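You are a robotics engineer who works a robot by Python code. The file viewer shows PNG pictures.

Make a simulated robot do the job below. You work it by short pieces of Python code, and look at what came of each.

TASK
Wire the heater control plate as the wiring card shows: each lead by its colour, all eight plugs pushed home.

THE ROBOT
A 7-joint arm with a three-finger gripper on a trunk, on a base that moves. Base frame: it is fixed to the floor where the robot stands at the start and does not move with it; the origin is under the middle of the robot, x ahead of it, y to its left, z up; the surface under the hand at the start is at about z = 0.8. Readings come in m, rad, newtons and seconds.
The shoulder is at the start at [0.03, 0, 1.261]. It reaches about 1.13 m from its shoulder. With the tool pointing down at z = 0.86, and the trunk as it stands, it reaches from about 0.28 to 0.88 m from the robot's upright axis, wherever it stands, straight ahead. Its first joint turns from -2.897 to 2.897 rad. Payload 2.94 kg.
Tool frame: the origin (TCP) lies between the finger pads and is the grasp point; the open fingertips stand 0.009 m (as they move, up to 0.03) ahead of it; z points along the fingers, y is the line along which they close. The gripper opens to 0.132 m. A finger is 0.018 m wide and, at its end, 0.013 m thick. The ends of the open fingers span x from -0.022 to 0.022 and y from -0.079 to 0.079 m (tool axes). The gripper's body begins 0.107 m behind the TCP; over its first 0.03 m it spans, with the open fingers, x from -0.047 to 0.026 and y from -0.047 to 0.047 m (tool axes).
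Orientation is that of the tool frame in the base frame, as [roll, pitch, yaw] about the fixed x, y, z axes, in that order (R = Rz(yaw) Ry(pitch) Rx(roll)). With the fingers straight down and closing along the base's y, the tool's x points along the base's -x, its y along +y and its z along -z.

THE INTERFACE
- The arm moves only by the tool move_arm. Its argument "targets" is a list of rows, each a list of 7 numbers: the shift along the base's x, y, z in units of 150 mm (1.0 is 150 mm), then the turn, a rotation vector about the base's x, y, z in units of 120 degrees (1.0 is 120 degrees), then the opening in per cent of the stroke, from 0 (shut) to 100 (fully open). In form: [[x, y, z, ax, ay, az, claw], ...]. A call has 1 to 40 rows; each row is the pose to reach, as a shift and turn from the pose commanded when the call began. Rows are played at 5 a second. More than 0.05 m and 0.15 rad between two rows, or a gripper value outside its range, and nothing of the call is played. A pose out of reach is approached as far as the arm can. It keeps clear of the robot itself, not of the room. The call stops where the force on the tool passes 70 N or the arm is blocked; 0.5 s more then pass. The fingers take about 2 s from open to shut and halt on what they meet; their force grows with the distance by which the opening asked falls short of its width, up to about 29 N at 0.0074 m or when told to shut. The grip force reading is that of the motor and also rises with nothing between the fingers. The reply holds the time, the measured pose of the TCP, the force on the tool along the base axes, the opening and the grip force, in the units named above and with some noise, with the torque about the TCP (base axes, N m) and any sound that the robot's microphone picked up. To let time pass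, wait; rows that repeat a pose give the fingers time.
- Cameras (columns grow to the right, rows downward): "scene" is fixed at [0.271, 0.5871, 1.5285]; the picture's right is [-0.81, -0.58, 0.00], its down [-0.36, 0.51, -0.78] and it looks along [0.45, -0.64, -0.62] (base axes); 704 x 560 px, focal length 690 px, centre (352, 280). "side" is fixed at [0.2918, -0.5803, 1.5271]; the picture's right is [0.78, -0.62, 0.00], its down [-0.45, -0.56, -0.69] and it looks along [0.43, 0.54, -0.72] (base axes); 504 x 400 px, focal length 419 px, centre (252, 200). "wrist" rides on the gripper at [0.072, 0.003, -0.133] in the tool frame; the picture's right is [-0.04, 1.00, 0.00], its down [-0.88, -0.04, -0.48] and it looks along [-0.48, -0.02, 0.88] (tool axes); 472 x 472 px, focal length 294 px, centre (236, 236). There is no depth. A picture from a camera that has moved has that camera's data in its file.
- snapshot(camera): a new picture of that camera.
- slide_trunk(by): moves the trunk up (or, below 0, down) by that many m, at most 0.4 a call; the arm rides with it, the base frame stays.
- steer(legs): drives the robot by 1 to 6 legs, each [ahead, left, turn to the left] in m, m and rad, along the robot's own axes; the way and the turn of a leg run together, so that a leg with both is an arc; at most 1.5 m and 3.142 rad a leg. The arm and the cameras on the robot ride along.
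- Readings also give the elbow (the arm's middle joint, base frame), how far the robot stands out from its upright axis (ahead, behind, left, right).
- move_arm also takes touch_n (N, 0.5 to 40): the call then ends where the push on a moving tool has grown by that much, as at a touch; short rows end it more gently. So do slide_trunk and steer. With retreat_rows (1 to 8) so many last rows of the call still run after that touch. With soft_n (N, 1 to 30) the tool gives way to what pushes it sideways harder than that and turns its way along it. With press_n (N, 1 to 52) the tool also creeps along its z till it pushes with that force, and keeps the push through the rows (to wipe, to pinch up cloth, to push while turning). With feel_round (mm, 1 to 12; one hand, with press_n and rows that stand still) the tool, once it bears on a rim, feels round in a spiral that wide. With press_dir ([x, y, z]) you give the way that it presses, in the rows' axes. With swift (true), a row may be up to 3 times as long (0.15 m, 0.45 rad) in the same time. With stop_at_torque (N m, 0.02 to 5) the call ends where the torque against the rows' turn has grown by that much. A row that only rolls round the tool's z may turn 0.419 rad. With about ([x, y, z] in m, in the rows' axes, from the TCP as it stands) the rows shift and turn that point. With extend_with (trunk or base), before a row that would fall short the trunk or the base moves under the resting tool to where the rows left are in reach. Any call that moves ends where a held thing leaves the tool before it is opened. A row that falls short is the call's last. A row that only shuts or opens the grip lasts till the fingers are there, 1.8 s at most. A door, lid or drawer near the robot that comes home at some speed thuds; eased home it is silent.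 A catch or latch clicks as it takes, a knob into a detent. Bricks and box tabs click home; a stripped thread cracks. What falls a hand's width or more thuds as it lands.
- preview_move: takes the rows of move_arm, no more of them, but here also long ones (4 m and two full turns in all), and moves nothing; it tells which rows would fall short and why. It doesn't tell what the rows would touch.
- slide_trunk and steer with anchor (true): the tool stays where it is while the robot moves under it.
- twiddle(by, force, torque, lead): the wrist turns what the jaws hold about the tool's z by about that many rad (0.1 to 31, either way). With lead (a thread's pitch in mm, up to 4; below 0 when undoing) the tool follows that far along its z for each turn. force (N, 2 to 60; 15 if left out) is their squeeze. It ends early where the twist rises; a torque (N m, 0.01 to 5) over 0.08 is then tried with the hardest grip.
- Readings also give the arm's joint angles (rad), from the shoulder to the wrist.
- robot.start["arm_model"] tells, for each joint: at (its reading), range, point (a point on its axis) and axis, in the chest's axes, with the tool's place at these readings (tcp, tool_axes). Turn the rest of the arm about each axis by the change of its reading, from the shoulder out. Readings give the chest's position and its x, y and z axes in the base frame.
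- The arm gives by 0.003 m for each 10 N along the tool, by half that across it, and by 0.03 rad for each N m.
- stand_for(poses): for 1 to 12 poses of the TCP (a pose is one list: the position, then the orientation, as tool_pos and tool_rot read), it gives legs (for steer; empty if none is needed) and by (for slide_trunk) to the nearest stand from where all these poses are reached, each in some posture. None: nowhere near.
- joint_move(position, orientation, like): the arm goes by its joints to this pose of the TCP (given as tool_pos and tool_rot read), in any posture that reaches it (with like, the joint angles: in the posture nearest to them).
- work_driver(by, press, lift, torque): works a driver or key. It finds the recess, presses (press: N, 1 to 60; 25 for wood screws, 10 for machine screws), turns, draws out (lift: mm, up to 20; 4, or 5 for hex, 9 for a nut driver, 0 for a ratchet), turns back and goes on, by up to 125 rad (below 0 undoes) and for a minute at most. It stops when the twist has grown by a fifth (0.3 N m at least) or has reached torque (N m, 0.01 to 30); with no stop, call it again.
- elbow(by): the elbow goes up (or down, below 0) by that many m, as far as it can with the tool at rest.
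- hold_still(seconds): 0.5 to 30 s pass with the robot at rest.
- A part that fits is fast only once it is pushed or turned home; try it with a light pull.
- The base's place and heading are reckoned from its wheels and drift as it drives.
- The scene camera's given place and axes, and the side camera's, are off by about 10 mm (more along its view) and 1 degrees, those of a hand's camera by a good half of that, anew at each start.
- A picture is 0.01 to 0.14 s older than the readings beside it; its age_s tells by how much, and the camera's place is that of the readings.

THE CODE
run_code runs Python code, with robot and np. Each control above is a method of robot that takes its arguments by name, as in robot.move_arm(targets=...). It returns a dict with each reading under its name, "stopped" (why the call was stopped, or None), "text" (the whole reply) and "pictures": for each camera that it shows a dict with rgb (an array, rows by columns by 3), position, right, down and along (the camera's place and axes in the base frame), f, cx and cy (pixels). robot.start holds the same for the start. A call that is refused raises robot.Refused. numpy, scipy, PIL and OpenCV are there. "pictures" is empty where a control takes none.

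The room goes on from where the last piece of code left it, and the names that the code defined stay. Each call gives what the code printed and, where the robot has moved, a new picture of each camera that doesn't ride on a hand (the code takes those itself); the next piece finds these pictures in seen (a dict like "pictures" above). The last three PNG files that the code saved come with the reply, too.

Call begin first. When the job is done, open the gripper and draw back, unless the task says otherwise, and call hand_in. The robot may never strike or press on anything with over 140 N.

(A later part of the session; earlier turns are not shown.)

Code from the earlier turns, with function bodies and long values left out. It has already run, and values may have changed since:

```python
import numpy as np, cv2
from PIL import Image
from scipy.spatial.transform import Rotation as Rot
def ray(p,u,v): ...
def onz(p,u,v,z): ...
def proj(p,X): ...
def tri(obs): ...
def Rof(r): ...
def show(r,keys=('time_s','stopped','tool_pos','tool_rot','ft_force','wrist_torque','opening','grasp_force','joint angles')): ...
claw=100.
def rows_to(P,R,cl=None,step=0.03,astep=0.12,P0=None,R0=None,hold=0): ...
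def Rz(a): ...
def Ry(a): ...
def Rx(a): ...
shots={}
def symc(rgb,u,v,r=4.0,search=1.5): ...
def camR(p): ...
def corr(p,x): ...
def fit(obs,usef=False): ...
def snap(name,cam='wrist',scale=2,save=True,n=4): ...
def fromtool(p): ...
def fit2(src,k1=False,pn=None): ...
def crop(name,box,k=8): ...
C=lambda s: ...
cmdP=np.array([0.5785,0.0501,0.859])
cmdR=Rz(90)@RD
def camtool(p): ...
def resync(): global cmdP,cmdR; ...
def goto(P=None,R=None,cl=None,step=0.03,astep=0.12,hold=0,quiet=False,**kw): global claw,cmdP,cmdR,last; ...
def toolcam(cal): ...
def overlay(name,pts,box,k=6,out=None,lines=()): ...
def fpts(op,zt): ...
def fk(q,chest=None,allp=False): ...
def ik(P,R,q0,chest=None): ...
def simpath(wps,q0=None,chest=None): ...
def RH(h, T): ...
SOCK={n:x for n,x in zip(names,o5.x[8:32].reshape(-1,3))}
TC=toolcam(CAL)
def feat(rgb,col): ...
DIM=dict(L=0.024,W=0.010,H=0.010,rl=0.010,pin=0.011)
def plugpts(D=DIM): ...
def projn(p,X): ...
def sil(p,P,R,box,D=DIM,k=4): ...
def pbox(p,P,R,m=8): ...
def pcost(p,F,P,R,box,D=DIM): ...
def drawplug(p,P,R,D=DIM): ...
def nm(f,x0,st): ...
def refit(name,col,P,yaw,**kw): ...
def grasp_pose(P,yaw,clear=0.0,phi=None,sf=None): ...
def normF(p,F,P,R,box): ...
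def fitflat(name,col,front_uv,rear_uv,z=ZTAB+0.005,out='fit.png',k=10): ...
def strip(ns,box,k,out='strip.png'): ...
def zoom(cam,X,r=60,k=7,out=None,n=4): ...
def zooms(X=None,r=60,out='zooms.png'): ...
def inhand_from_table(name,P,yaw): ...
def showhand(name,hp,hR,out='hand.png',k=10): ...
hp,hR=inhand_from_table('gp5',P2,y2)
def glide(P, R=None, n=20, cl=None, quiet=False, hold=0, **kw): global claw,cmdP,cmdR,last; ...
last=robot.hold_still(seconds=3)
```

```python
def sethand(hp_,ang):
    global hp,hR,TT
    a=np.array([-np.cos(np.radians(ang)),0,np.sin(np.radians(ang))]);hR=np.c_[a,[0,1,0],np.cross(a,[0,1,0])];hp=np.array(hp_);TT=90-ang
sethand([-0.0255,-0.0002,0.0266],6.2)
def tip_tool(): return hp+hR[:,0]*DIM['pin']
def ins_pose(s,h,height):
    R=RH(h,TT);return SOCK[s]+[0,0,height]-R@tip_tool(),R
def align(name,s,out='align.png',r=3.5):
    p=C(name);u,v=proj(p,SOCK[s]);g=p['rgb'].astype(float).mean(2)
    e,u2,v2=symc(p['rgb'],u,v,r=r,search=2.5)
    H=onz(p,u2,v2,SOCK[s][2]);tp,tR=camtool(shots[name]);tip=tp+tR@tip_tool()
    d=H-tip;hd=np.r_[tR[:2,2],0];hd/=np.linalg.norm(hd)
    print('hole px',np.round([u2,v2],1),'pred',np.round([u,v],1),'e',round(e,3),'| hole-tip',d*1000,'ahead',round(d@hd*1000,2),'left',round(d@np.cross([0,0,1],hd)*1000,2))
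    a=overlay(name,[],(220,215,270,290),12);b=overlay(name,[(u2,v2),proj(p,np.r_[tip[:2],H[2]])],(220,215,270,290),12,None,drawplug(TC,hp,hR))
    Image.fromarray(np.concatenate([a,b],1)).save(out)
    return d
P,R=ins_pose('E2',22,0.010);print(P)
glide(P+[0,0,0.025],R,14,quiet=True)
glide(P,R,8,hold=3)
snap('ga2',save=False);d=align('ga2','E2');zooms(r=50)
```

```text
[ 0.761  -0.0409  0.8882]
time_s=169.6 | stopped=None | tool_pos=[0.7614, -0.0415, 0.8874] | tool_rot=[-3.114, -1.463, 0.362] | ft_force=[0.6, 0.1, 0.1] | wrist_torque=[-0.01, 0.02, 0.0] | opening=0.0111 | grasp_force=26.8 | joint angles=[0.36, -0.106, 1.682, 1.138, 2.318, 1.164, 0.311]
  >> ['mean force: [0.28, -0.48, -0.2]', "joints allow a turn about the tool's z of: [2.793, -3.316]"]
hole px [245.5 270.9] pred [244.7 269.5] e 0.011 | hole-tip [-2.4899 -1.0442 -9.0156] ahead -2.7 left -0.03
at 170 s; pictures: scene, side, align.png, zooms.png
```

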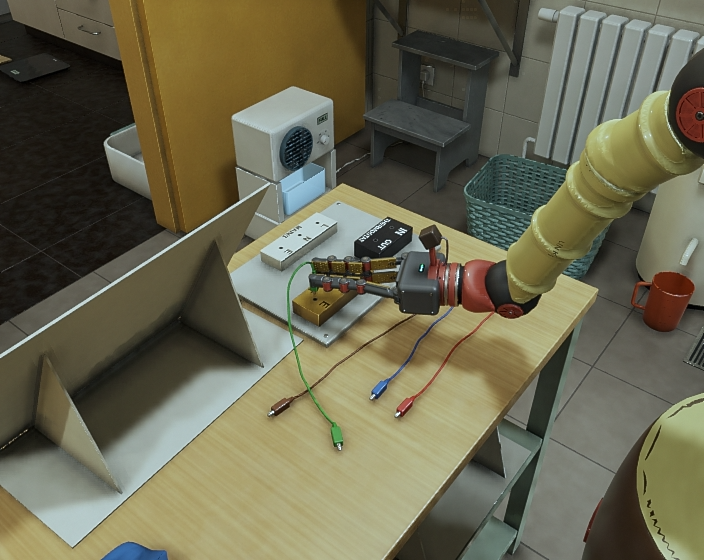

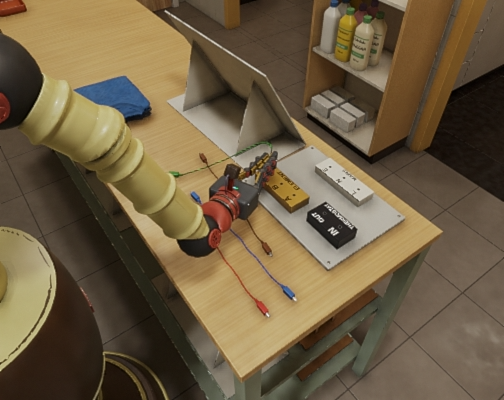

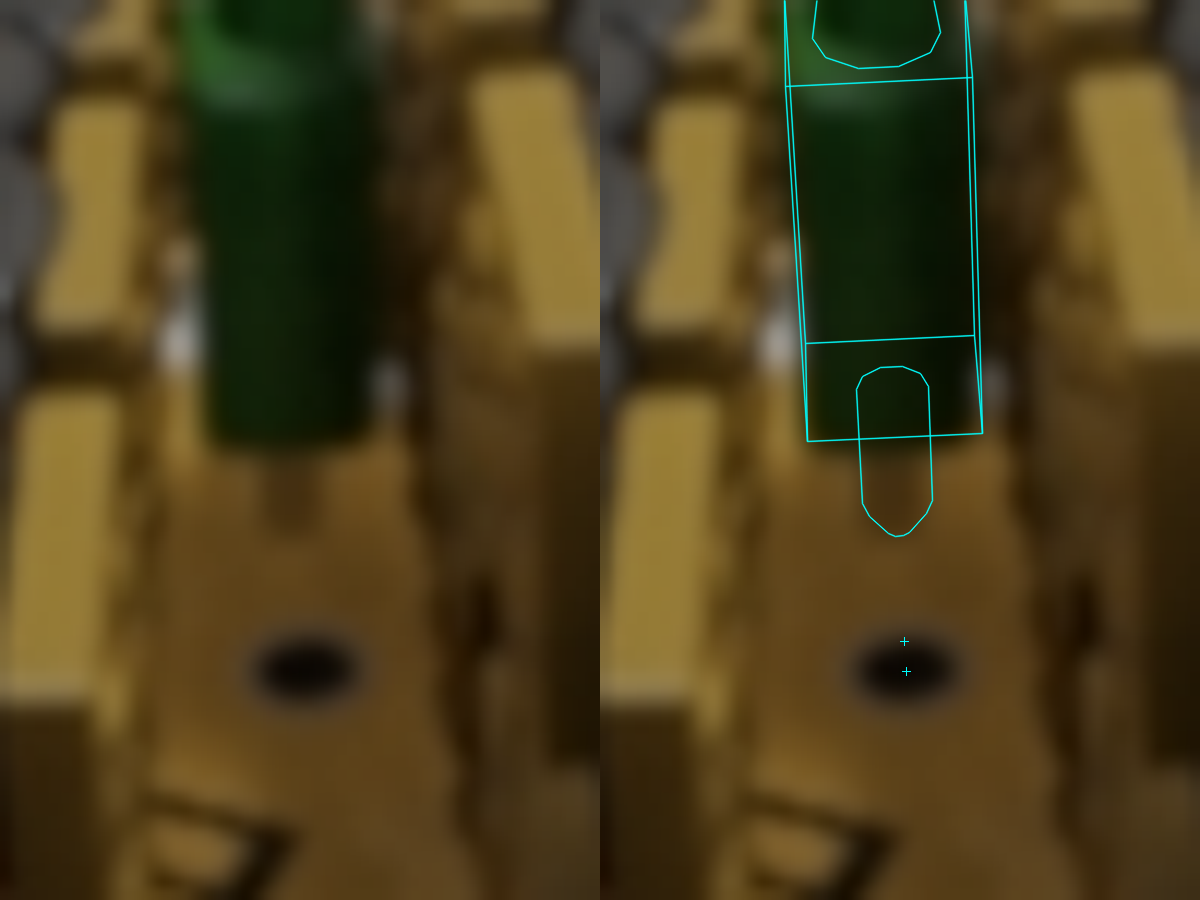

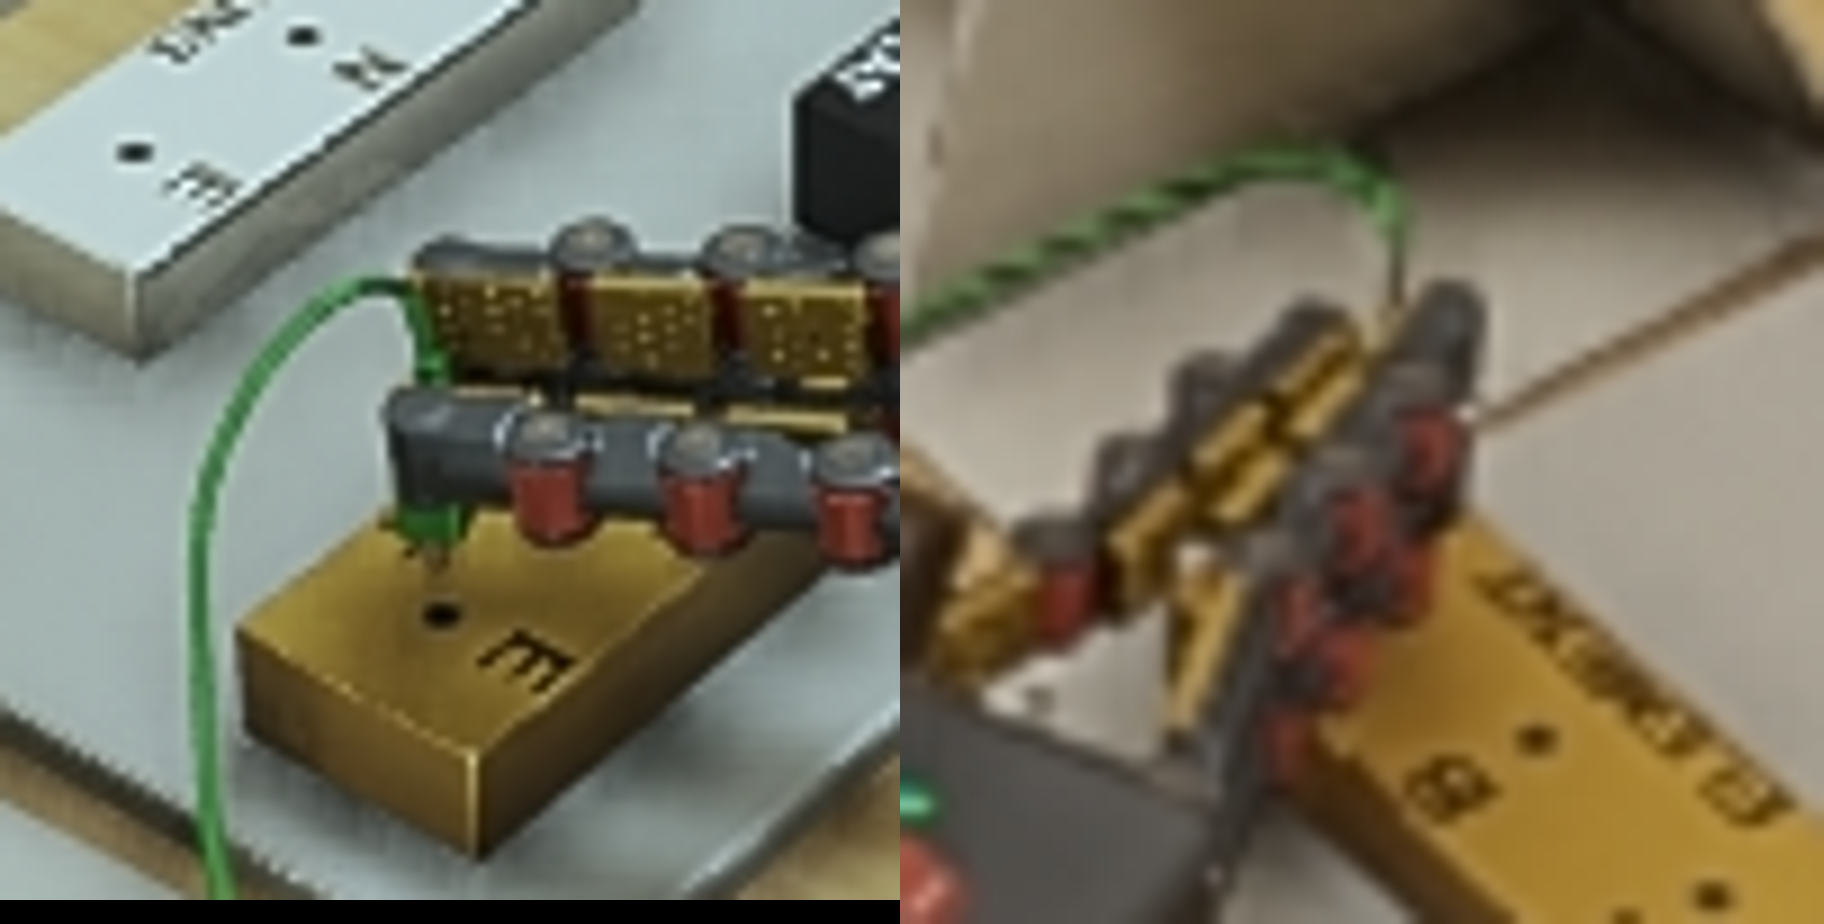

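```python
def hvec(): 
    hd=np.r_[cmdR[:2,2],0];hd/=np.linalg.norm(hd);return hd,np.cross([0,0,1],hd)
def nudge(ahead=0,left=0,up=0,hold=2,**kw):
    hd,lf=hvec();return goto(cmdP+(hd*ahead+lf*left+np.array([0,0,up]))/1000,step=0.002,hold=hold,quiet=True,**kw)
def mf(r=None):
    r=last if r is None else r;return np.array(r.get('mean force',r['ft_force']))
def extra(r=None):
    r=last if r is None else r
    return [l for l in r['text'].split('\n') if not any(l.startswith(s) for s in ('time_s','tool_pos','tool_rot','ft_force:','wrist_torque','opening','grasp_force','joint','elbow','trunk travel','robot x','stands out','chest','mean force'))]
def tipz(): return (cmdP+cmdR@tip_tool())[2]
def stepdown(s,n,dz=1.0,fmax=6):
    hd,lf=hvec()
    for i in range(n):
        nudge(up=-dz,hold=4);f=mf()
        print('depth cmd %.1f meas %.1f'%((SOCK[s][2]-tipz())*1000,(SOCK[s][2]-(np.array(last['tool_pos'])+Rof(last)@tip_tool())[2])*1000),'F ahead/left/up',np.round([f@hd,f@lf,f[2]],1),'tq',last['wrist_torque'],last['opening'],extra())
        if np.linalg.norm(f)>fmax or last['stopped']: break
nudge(-1.3,-0.4,-5);print(last.keys())
snap('ga3',save=False);align('ga3','E2',out='align0.png',r=3)
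stepdown('E2',10,1.0,4)
snap('ga4',save=False);overlay('ga4',[],(220,215,270,290),12,'align.png',drawplug(TC,hp,hR));zooms(r=40)
```

```text
dict_keys(['stopped', 'text', 'time_s', 'tool_pos', 'tool_rot', 'ft_force', 'mean force', 'wrist_torque', 'opening', 'grasp_force', 'joint angles', 'elbow', "joints allow a turn about the tool's z of", 'trunk travel left (down, up)', 'robot x, y, heading', 'stands out', 'chest position', 'chest axes', 'pictures'])
hole px [244.9 264.1] pred [242.9 262.8] e 0.004 | hole-tip [-0.6213 -0.091  -4.2882] ahead -0.61 left 0.15
depth cmd -4.0 meas -3.6 F ahead/left/up [ 0.2  0.1 -0.2] tq [0.01, -0.02, 0.01] 0.0111 []
depth cmd -3.0 meas -1.6 F ahead/left/up [ 0.1  0.  -0. ] tq [0.02, 0.01, -0.03] 0.0111 []
depth cmd -2.0 meas -0.8 F ahead/left/up [-0.2 -0.1 -0. ] tq [-0.03, -0.01, 0.0] 0.0111 []
depth cmd -1.0 meas -1.1 F ahead/left/up [-0.1  0.1 -0.1] tq [0.0, 0.01, 0.02] 0.0111 []
depth cmd 0.0 meas 0.7 F ahead/left/up [ 0.1 -0.1 -0.1] tq [-0.01, -0.02, 0.03] 0.0111 []
depth cmd 1.0 meas 0.7 F ahead/left/up [ 0.4 -0.2  0.1] tq [0.0, -0.05, 0.0] 0.0111 []
depth cmd 2.0 meas 2.0 F ahead/left/up [-0.6 -1.4  0.7] tq [-0.06, -0.02, -0.01] 0.0111 []
depth cmd 3.0 meas 3.1 F ahead/left/up [ 0.8 -1.   2.2] tq [-0.01, -0.06, -0.02] 0.0111 []
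depth cmd 4.0 meas 3.4 F ahead/left/up [-1.2 -1.3  3.5] tq [-0.07, -0.06, -0.04] 0.0111 []
depth cmd 5.0 meas 3.7 F ahead/left/up [ 0.1 -1.1  4.5] tq [0.0, -0.11, -0.03] 0.0111 []
at 182 s; pictures: scene, side, align0.png, align.png, zooms.png
```

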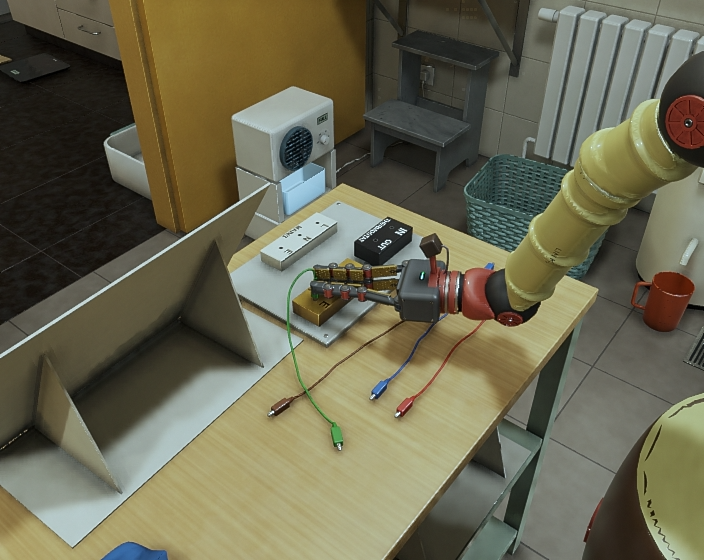

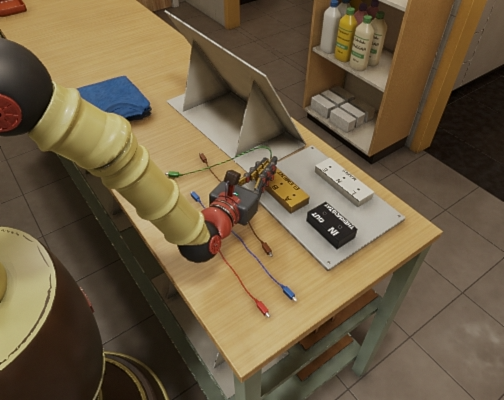

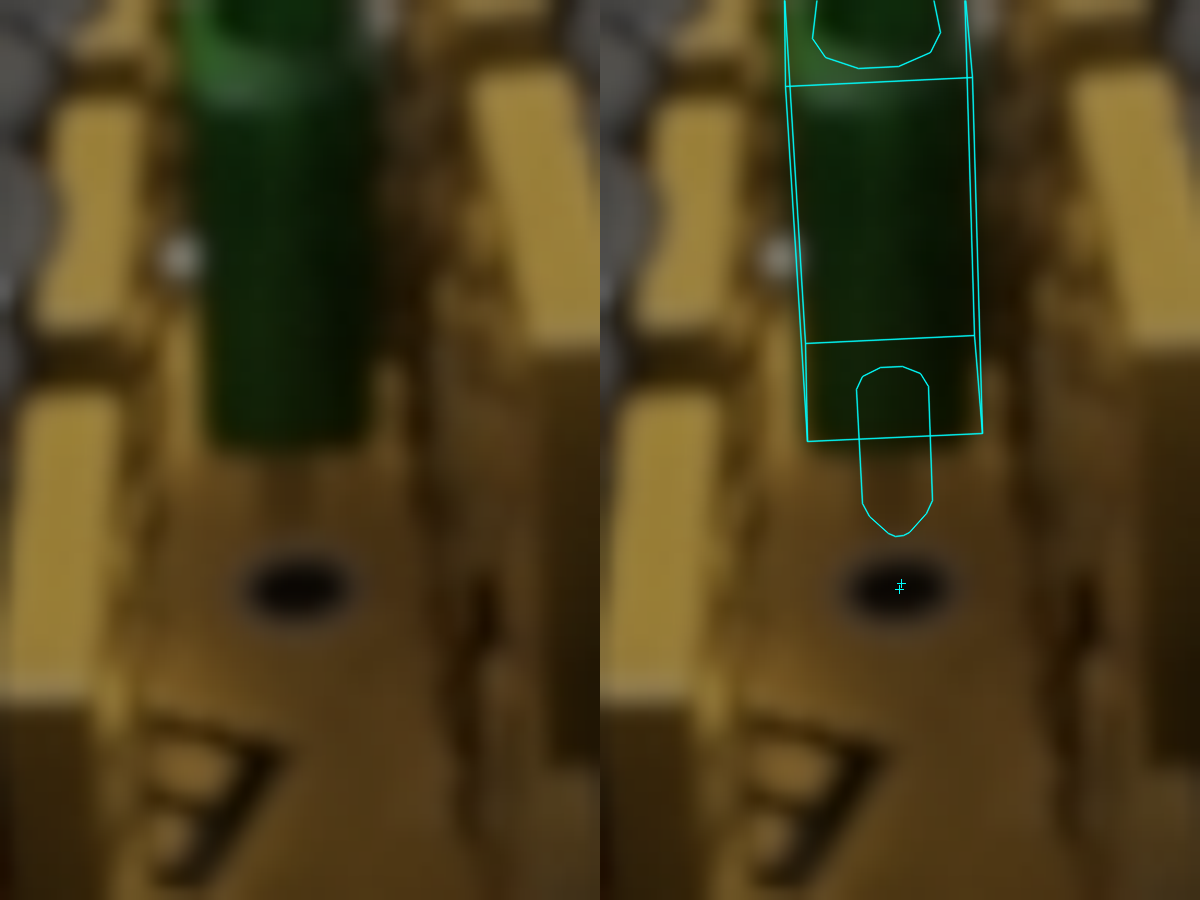

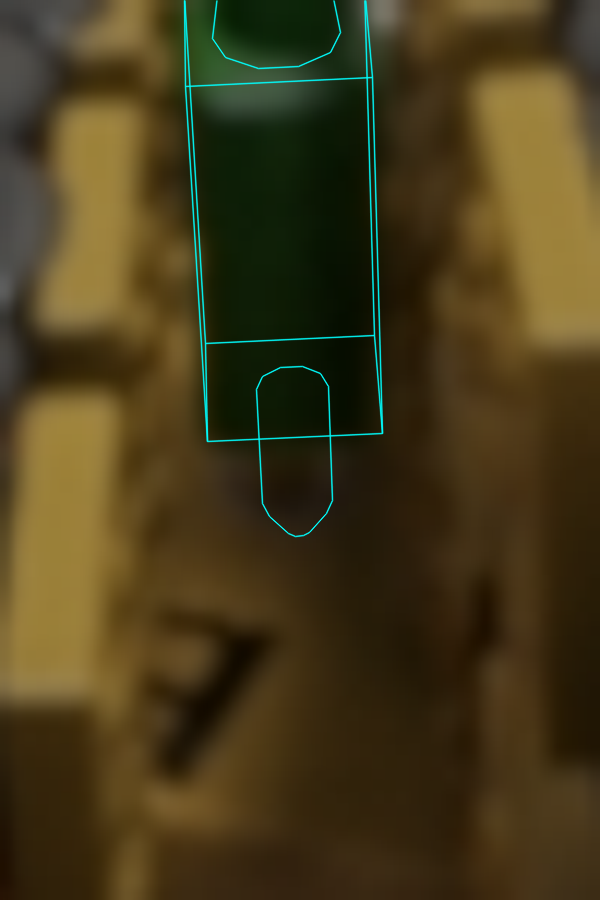

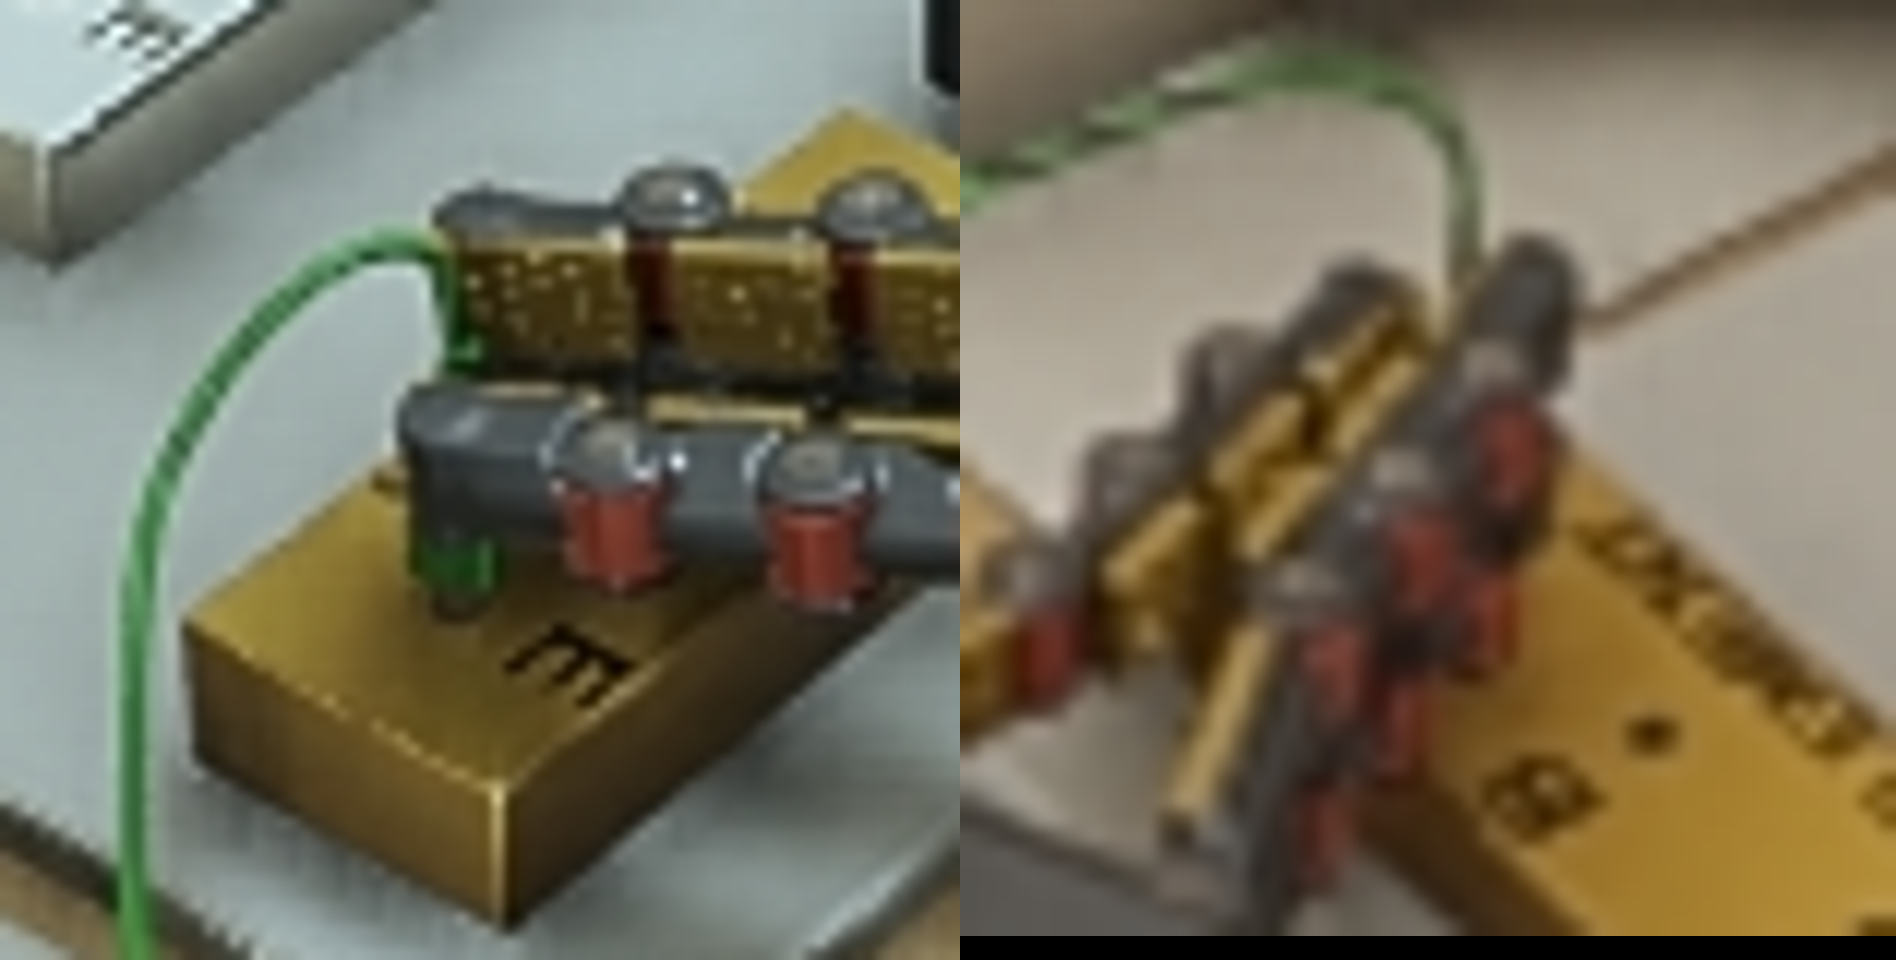

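```python
nudge(0,-0.3,0)
stepdown('E2',10,1.0,20)
snap('ga5',save=False);overlay('ga5',[],(220,200,270,290),12,'align.png',drawplug(TC,hp,hR));zooms(r=40)
```

```text
depth cmd 6.0 meas 5.0 F ahead/left/up [-0.   0.   4.6] tq [0.04, -0.1, -0.02] 0.0111 []
depth cmd 7.0 meas 5.6 F ahead/left/up [-1.   1.5  5.9] tq [0.09, -0.07, 0.09] 0.0111 []
depth cmd 8.0 meas 4.2 F ahead/left/up [-0.9  0.6  6.2] tq [0.06, -0.11, 0.04] 0.0111 []
depth cmd 9.0 meas 4.7 F ahead/left/up [-0.9  0.1  7.9] tq [0.08, -0.13, 0.04] 0.0111 []
depth cmd 10.0 meas 6.1 F ahead/left/up [-1.4  0.5  8.5] tq [0.06, -0.19, 0.04] 0.0111 []
depth cmd 11.0 meas 7.0 F ahead/left/up [-1.9  0.9 10. ] tq [0.13, -0.15, 0.03] 0.0111 []
depth cmd 12.0 meas 10.1 F ahead/left/up [-0.8  0.5  7.9] tq [0.05, -0.13, 0.01] 0.0111 ['heard: snap']
depth cmd 13.0 meas 12.6 F ahead/left/up [-1.1  1.9  7.4] tq [0.12, -0.07, 0.03] 0.0111 []
depth cmd 14.0 meas 12.6 F ahead/left/up [-1.3  0.7  9. ] tq [0.05, -0.17, 0.03] 0.0111 []
depth cmd 15.0 meas 12.7 F ahead/left/up [-2.   2.7 11.3] tq [0.12, -0.13, 0.02] 0.0111 []
at 193 s; pictures: scene, side, align.png, zooms.png
```

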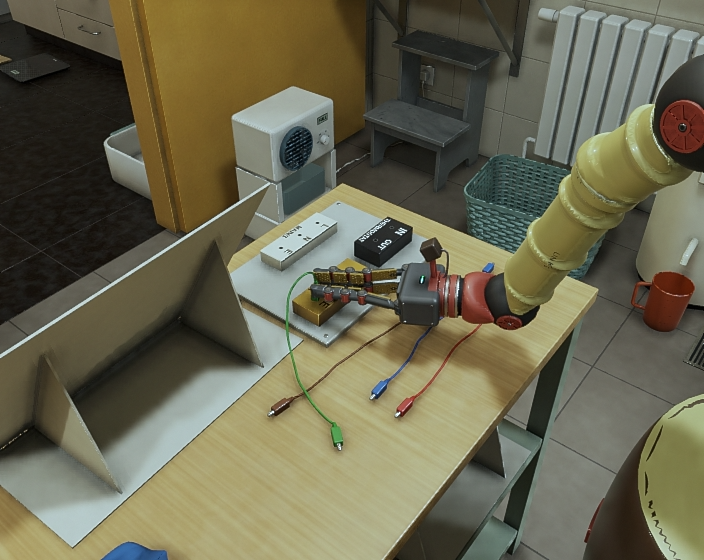

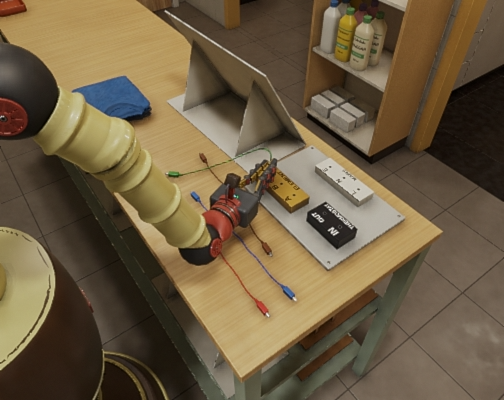

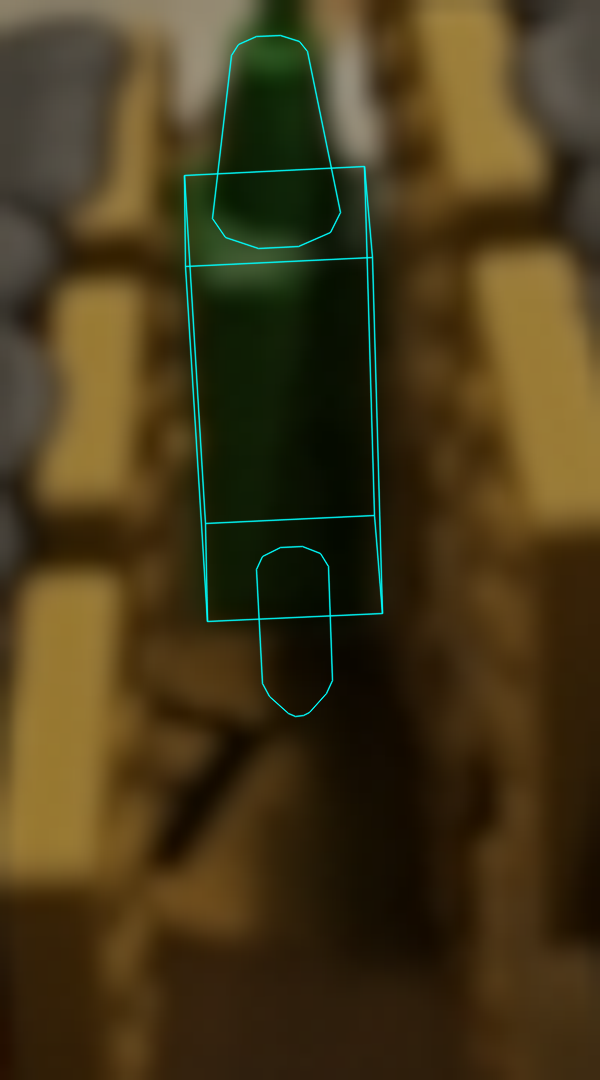

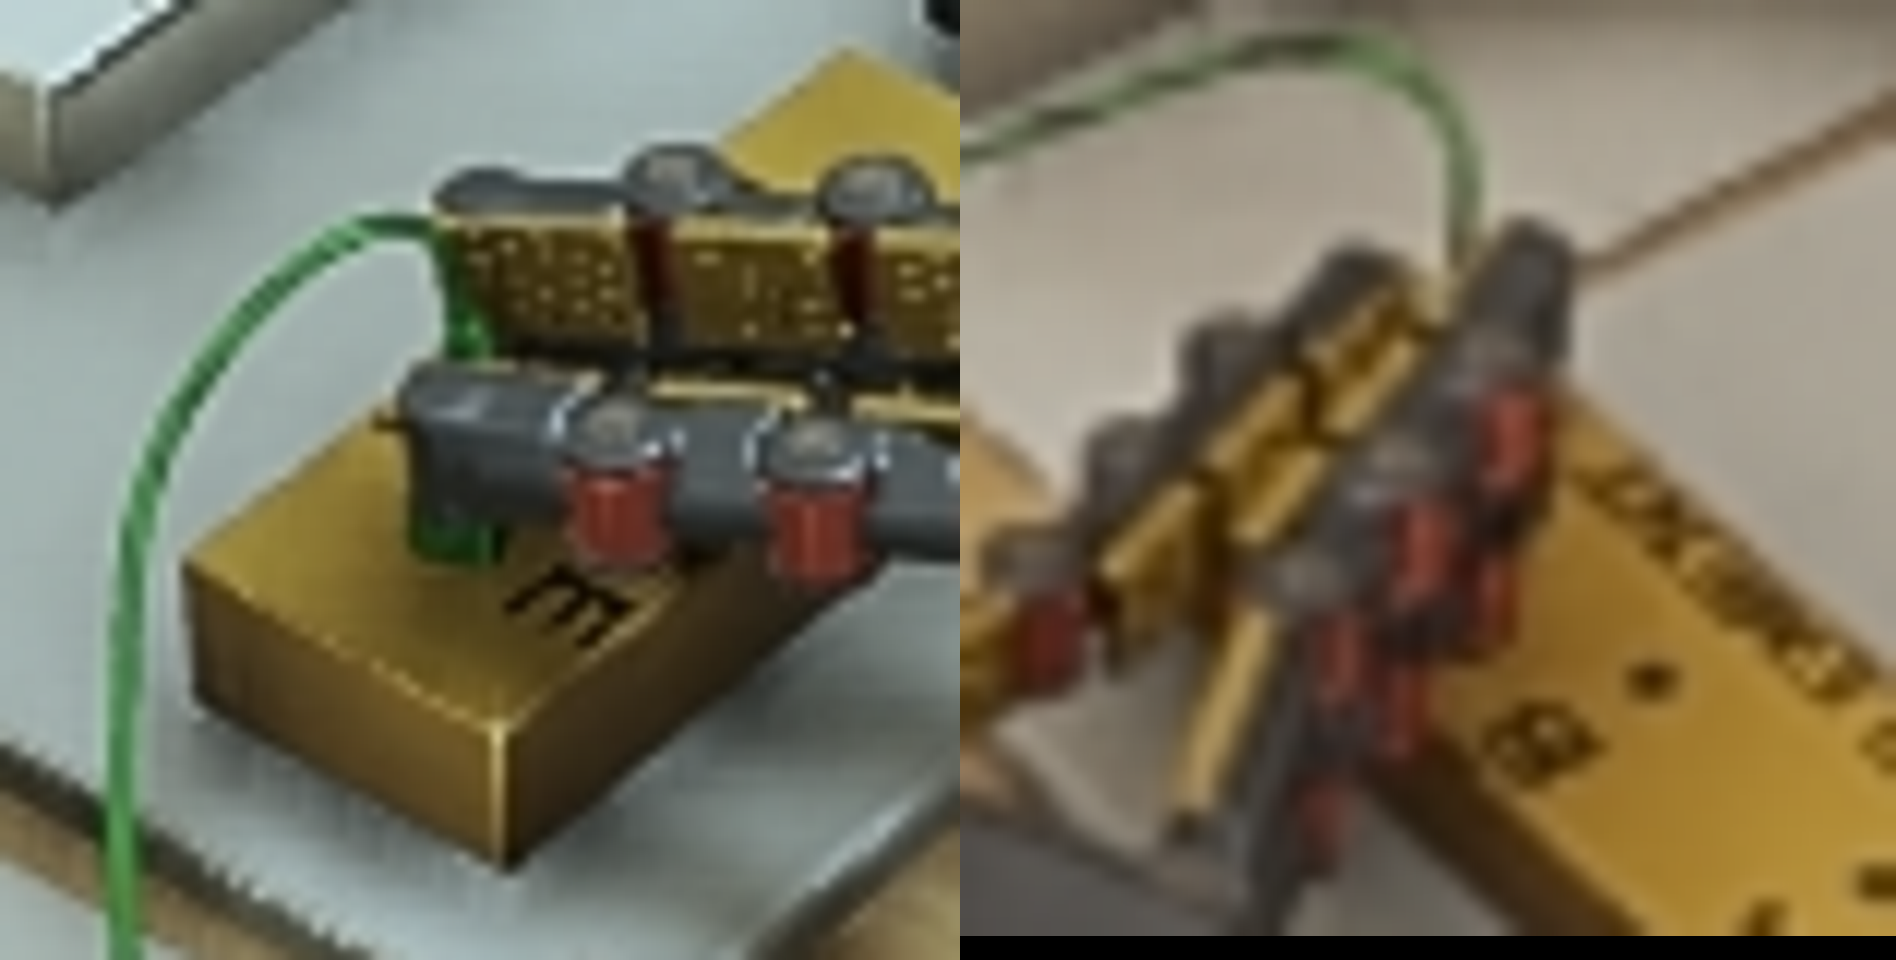

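```python
stepdown('E2',2,1.0,18)
print('back')
for i in range(12):
    stepdown('E2',1,-1.0,30)
    if mf()[2]<-2.5: break
```

```text
depth cmd 16.0 meas 12.7 F ahead/left/up [-2.3  1.2 13. ] tq [0.11, -0.17, 0.05] 0.0111 []
depth cmd 17.0 meas 12.8 F ahead/left/up [-3.2  1.8 15.1] tq [0.07, -0.15, 0.04] 0.0111 []
back
depth cmd 16.0 meas 12.8 F ahead/left/up [-2.3  1.5 13.1] tq [0.11, -0.17, 0.06] 0.0111 []
depth cmd 15.0 meas 12.8 F ahead/left/up [-1.9  0.9 11. ] tq [0.1, -0.14, 0.07] 0.0111 []
depth cmd 14.0 meas 12.7 F ahead/left/up [-1.   0.5  8.9] tq [0.03, -0.12, 0.0] 0.0111 []
depth cmd 13.0 meas 12.8 F ahead/left/up [-0.7  0.4  6.9] tq [0.05, -0.12, -0.01] 0.0111 []
depth cmd 12.0 meas 12.8 F ahead/left/up [-0.4 -0.2  4.6] tq [0.02, -0.11, 0.0] 0.0111 []
depth cmd 11.0 meas 12.8 F ahead/left/up [ 0.6 -0.5  2.8] tq [-0.01, -0.06, 0.02] 0.0111 []
depth cmd 10.0 meas 12.7 F ahead/left/up [ 1.1 -1.4  0.2] tq [-0.04, -0.03, -0.02] 0.0111 []
depth cmd 9.0 meas 12.8 F ahead/left/up [ 1.8 -1.8 -3.7] tq [-0.12, 0.04, -0.08] 0.0111 []
at 204 s; pictures: scene, side
```

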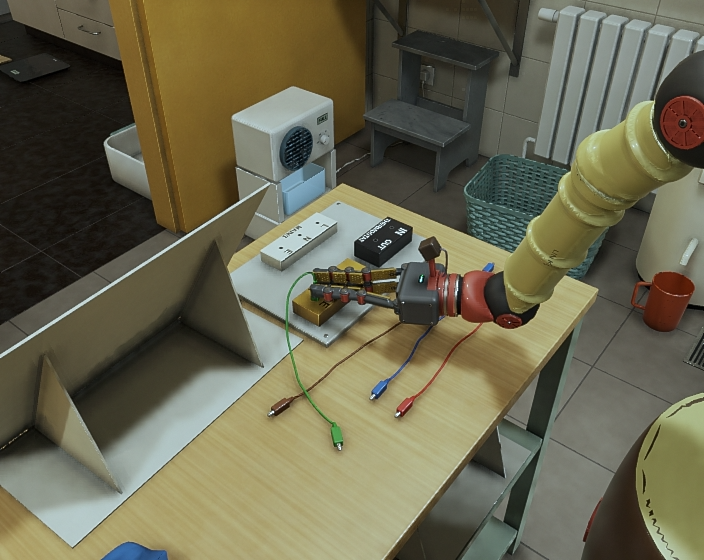

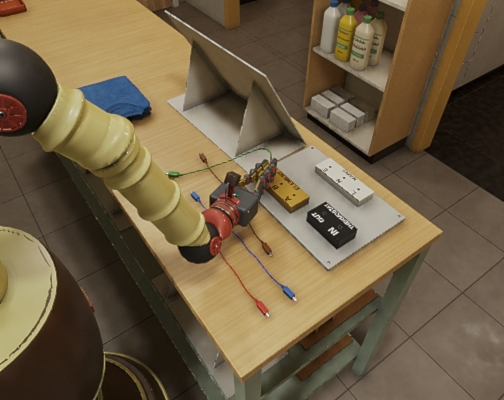

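```python
nudge(up=-1.0)
def release(op=20,back=0.06,up=0.012):
    goto(cl=op,hold=4,quiet=True);print('opened',last['opening'],mf(),extra())
    hd,lf=hvec()
    goto(cmdP-hd*0.015+[0,0,0.003],step=0.005,quiet=True)
    goto(cmdP-hd*(back-0.015)+[0,0,up],step=0.01,hold=2)
release()
snap('gr1');zooms(SOCK['E2']+[0,0,0.02],r=50)
```

```text
opened 0.0261 [ 0.42  0.05 -0.65] []
time_s=210.3 | stopped=None | tool_pos=[0.7048, -0.0638, 0.8819] | tool_rot=[-3.122, -1.463, 0.368] | ft_force=[0.2, -0.6, 0.7] | wrist_torque=[-0.03, -0.01, -0.01] | opening=0.0261 | grasp_force=0.0 | joint angles=[0.471, -0.162, 1.681, 1.283, 2.229, 1.25, 0.269]
  >> ['mean force: [-0.22, 0.19, 0.02]', "joints allow a turn about the tool's z of: [2.967, -3.142]"]
at 210 s; pictures: scene, side, gr1.png, zooms.png
```

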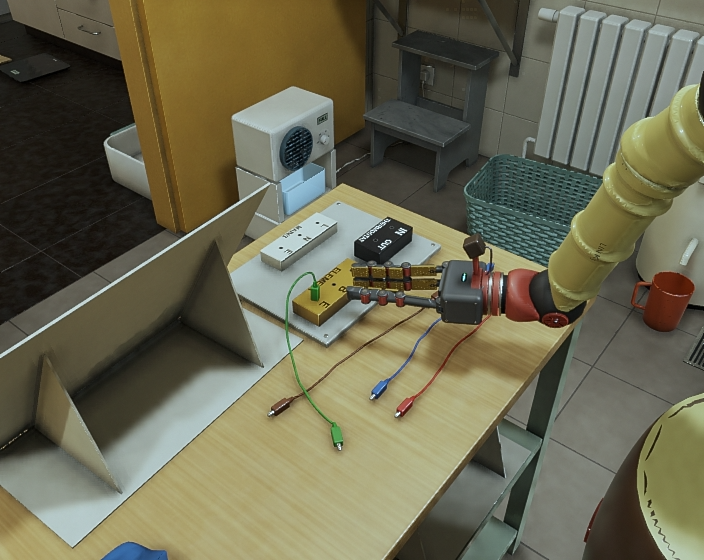

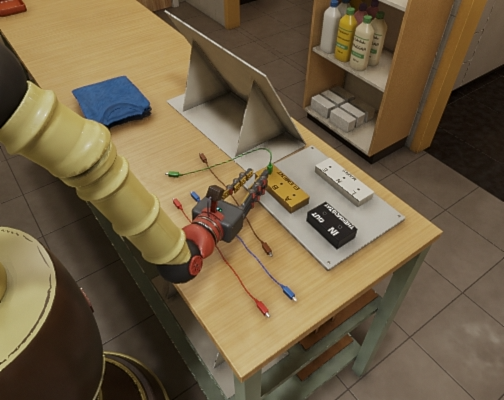

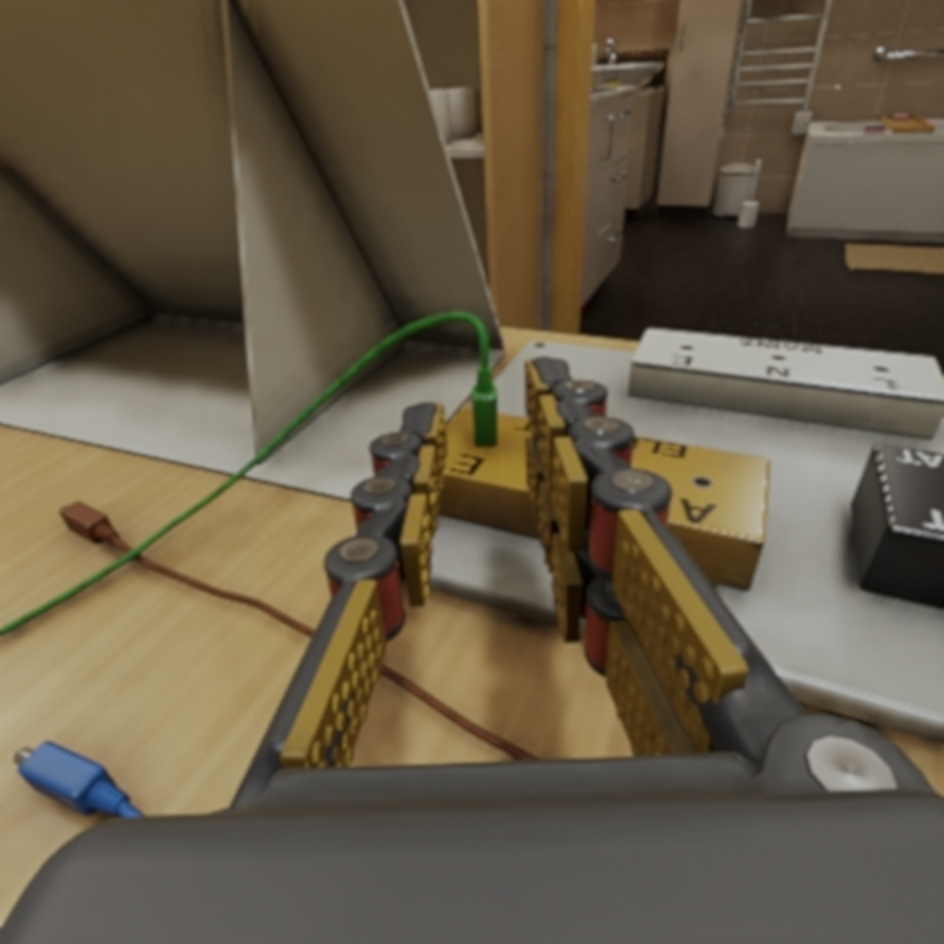

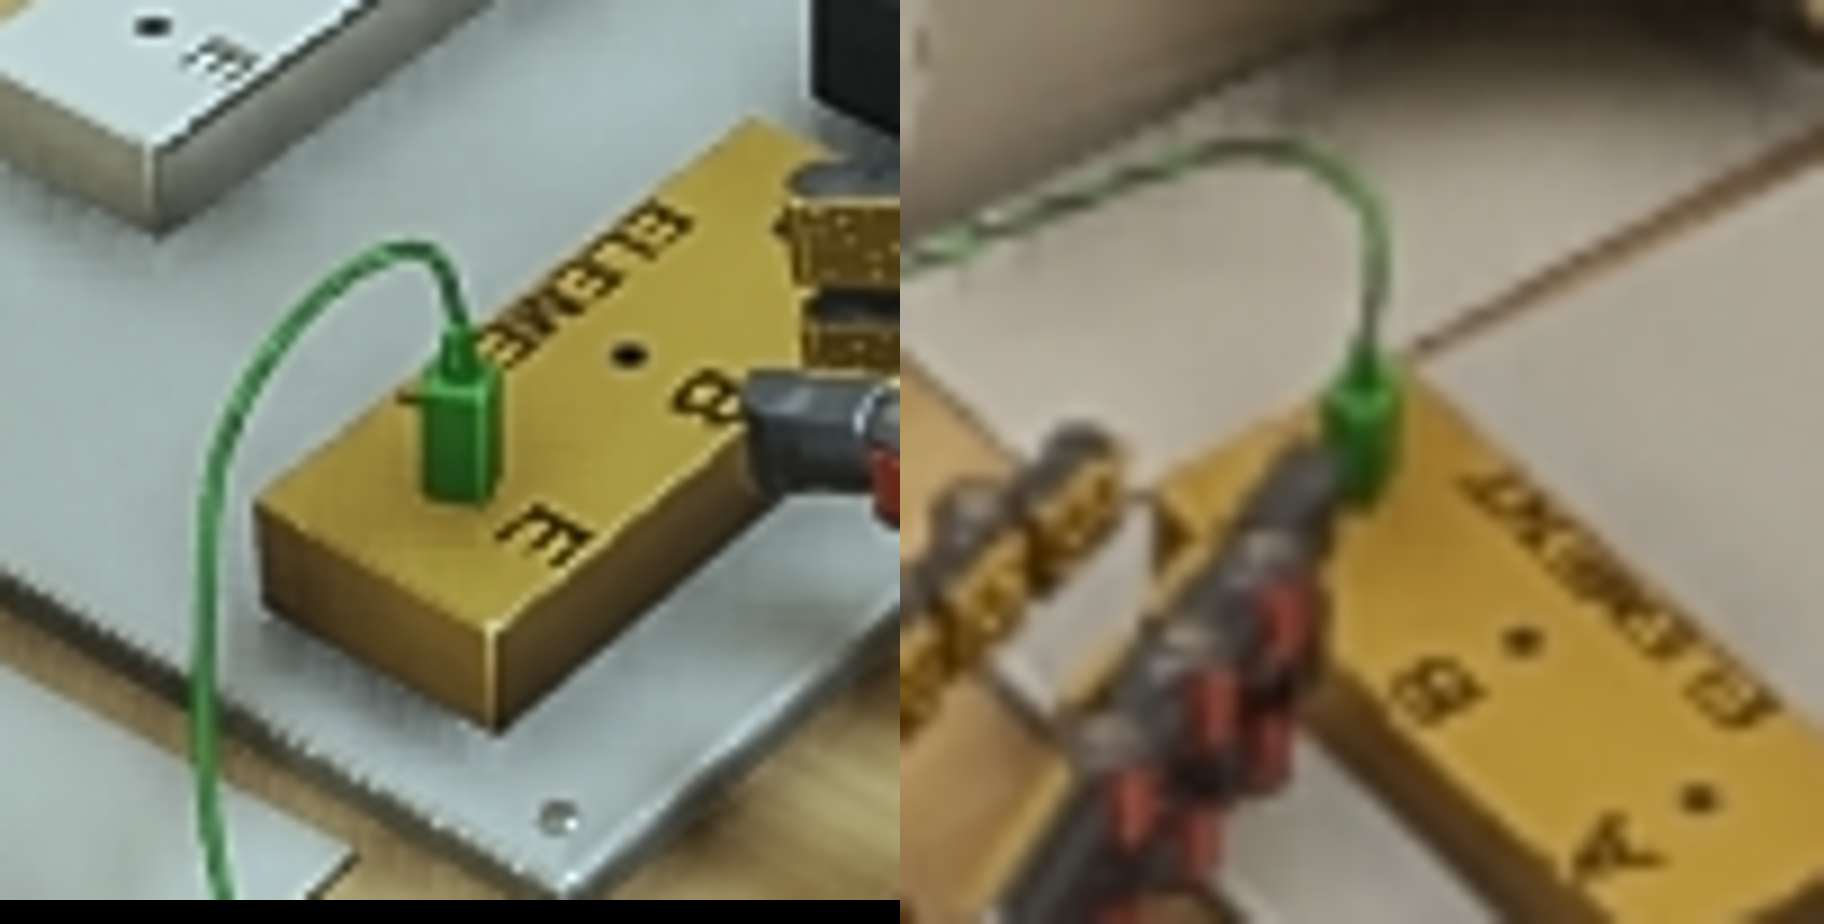

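```python
goto([0.68,-0.10,0.98],RH(25,70),quiet=True)
goto([0.62,-0.08,1.0],RH(35,0))
goto([0.60,-0.06,1.0],RH(150,0),quiet=True)
goto([0.60,-0.06,1.0],RH(260,0),quiet=True)
goto([0.66,-0.06,1.0],RH(-30,0))
az=np.degrees(np.arctan2(-0.06,0.66-0.10))
def inplane(T,h=-30): return Rz(az)@Ry(-T)@Rz(-az)@RH(h,0)
wp=[([0.66,-0.06,1.0],inplane(40)),([0.66,-0.06,1.0],inplane(84)),([0.72,-0.10,0.98],RH(30,84)),([0.85,-0.14,0.95],RH(65,84)),([0.907,-0.13,0.865],RH(72,84))]
simpath(wp)
```

```text
time_s=214.1 | stopped=None | tool_pos=[0.6202, -0.0791, 0.9996] | tool_rot=[-3.142, -0.005, 0.609] | ft_force=[-0.2, -0.3, 0.0] | wrist_torque=[-0.01, -0.01, 0.0] | opening=0.0261 | grasp_force=0.0 | joint angles=[0.169, 0.014, 0.478, 1.758, 0.005, 0.883, 2.363]
  >> ["joints allow a turn about the tool's z of: [0.524, -5.236]"]
time_s=224.0 | stopped=None | tool_pos=[0.6612, -0.06, 1.0] | tool_rot=[-3.141, 0.001, -0.526] | ft_force=[0.4, -0.2, -0.4] | wrist_torque=[-0.01, 0.03, -0.01] | opening=0.0261 | grasp_force=0.0 | joint angles=[0.119, 0.099, 0.463, 1.656, 0.003, 0.92, -2.731]
  >> ["joints allow a turn about the tool's z of: [5.585, -0.175]"]
[ 0.12 -0.2   0.59  2.1  -0.13 -0.05 -2.6 ] err 0.001 min|j6| 0.05
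[ 0.12 -0.21  1.1   2.08 -0.01 -1.28 -2.72] err 0.0 min|j6| 0.45
[ 0.58  0.11  1.02  1.65 -1.16 -1.31 -2.81] err 0.0 min|j6| 1.31
[ 0.56  0.84  0.6   0.91 -1.73 -1.59 -2.35] err 0.0 min|j6| 1.36
[ 0.51  1.29  0.35  0.55 -1.77 -1.66 -2.21] err 0.0 min|j6| 1.61
at 224 s; pictures: scene, side
```

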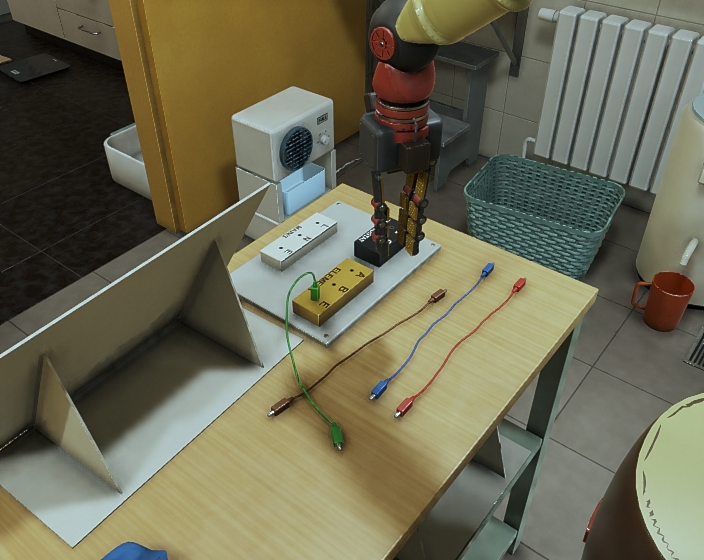

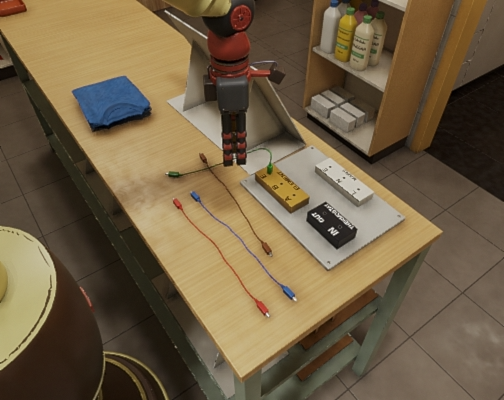

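```python
az=-6.65
def J(): print(last['joint angles'],last['stopped'])
goto([0.66,-0.06,1.0],inplane(25),quiet=True);J()
goto([0.66,-0.06,1.0],inplane(84),quiet=True);J()
goto([0.72,-0.10,0.99],Rz(40)@inplane(84),quiet=True);J()
print(robot.preview_move(targets=rows_to([0.85,-0.15,0.97],RH(65,84),P0=cmdP,R0=cmdR))['text'])
goto([0.85,-0.15,0.97],RH(65,84),quiet=True);J()
```

```text
[0.119, -0.166, 0.597, 1.92, 0.012, 0.347, -2.744] None
[0.117, -0.311, 1.162, 2.049, -0.002, -1.234, -2.733] None
[0.6, 0.066, 1.035, 1.611, -1.257, -1.319, -2.325] None
every row is in reach
[0.578, 0.747, 0.714, 0.817, -1.74, -1.607, -2.288] None
at 232 s; pictures: scene, side
```

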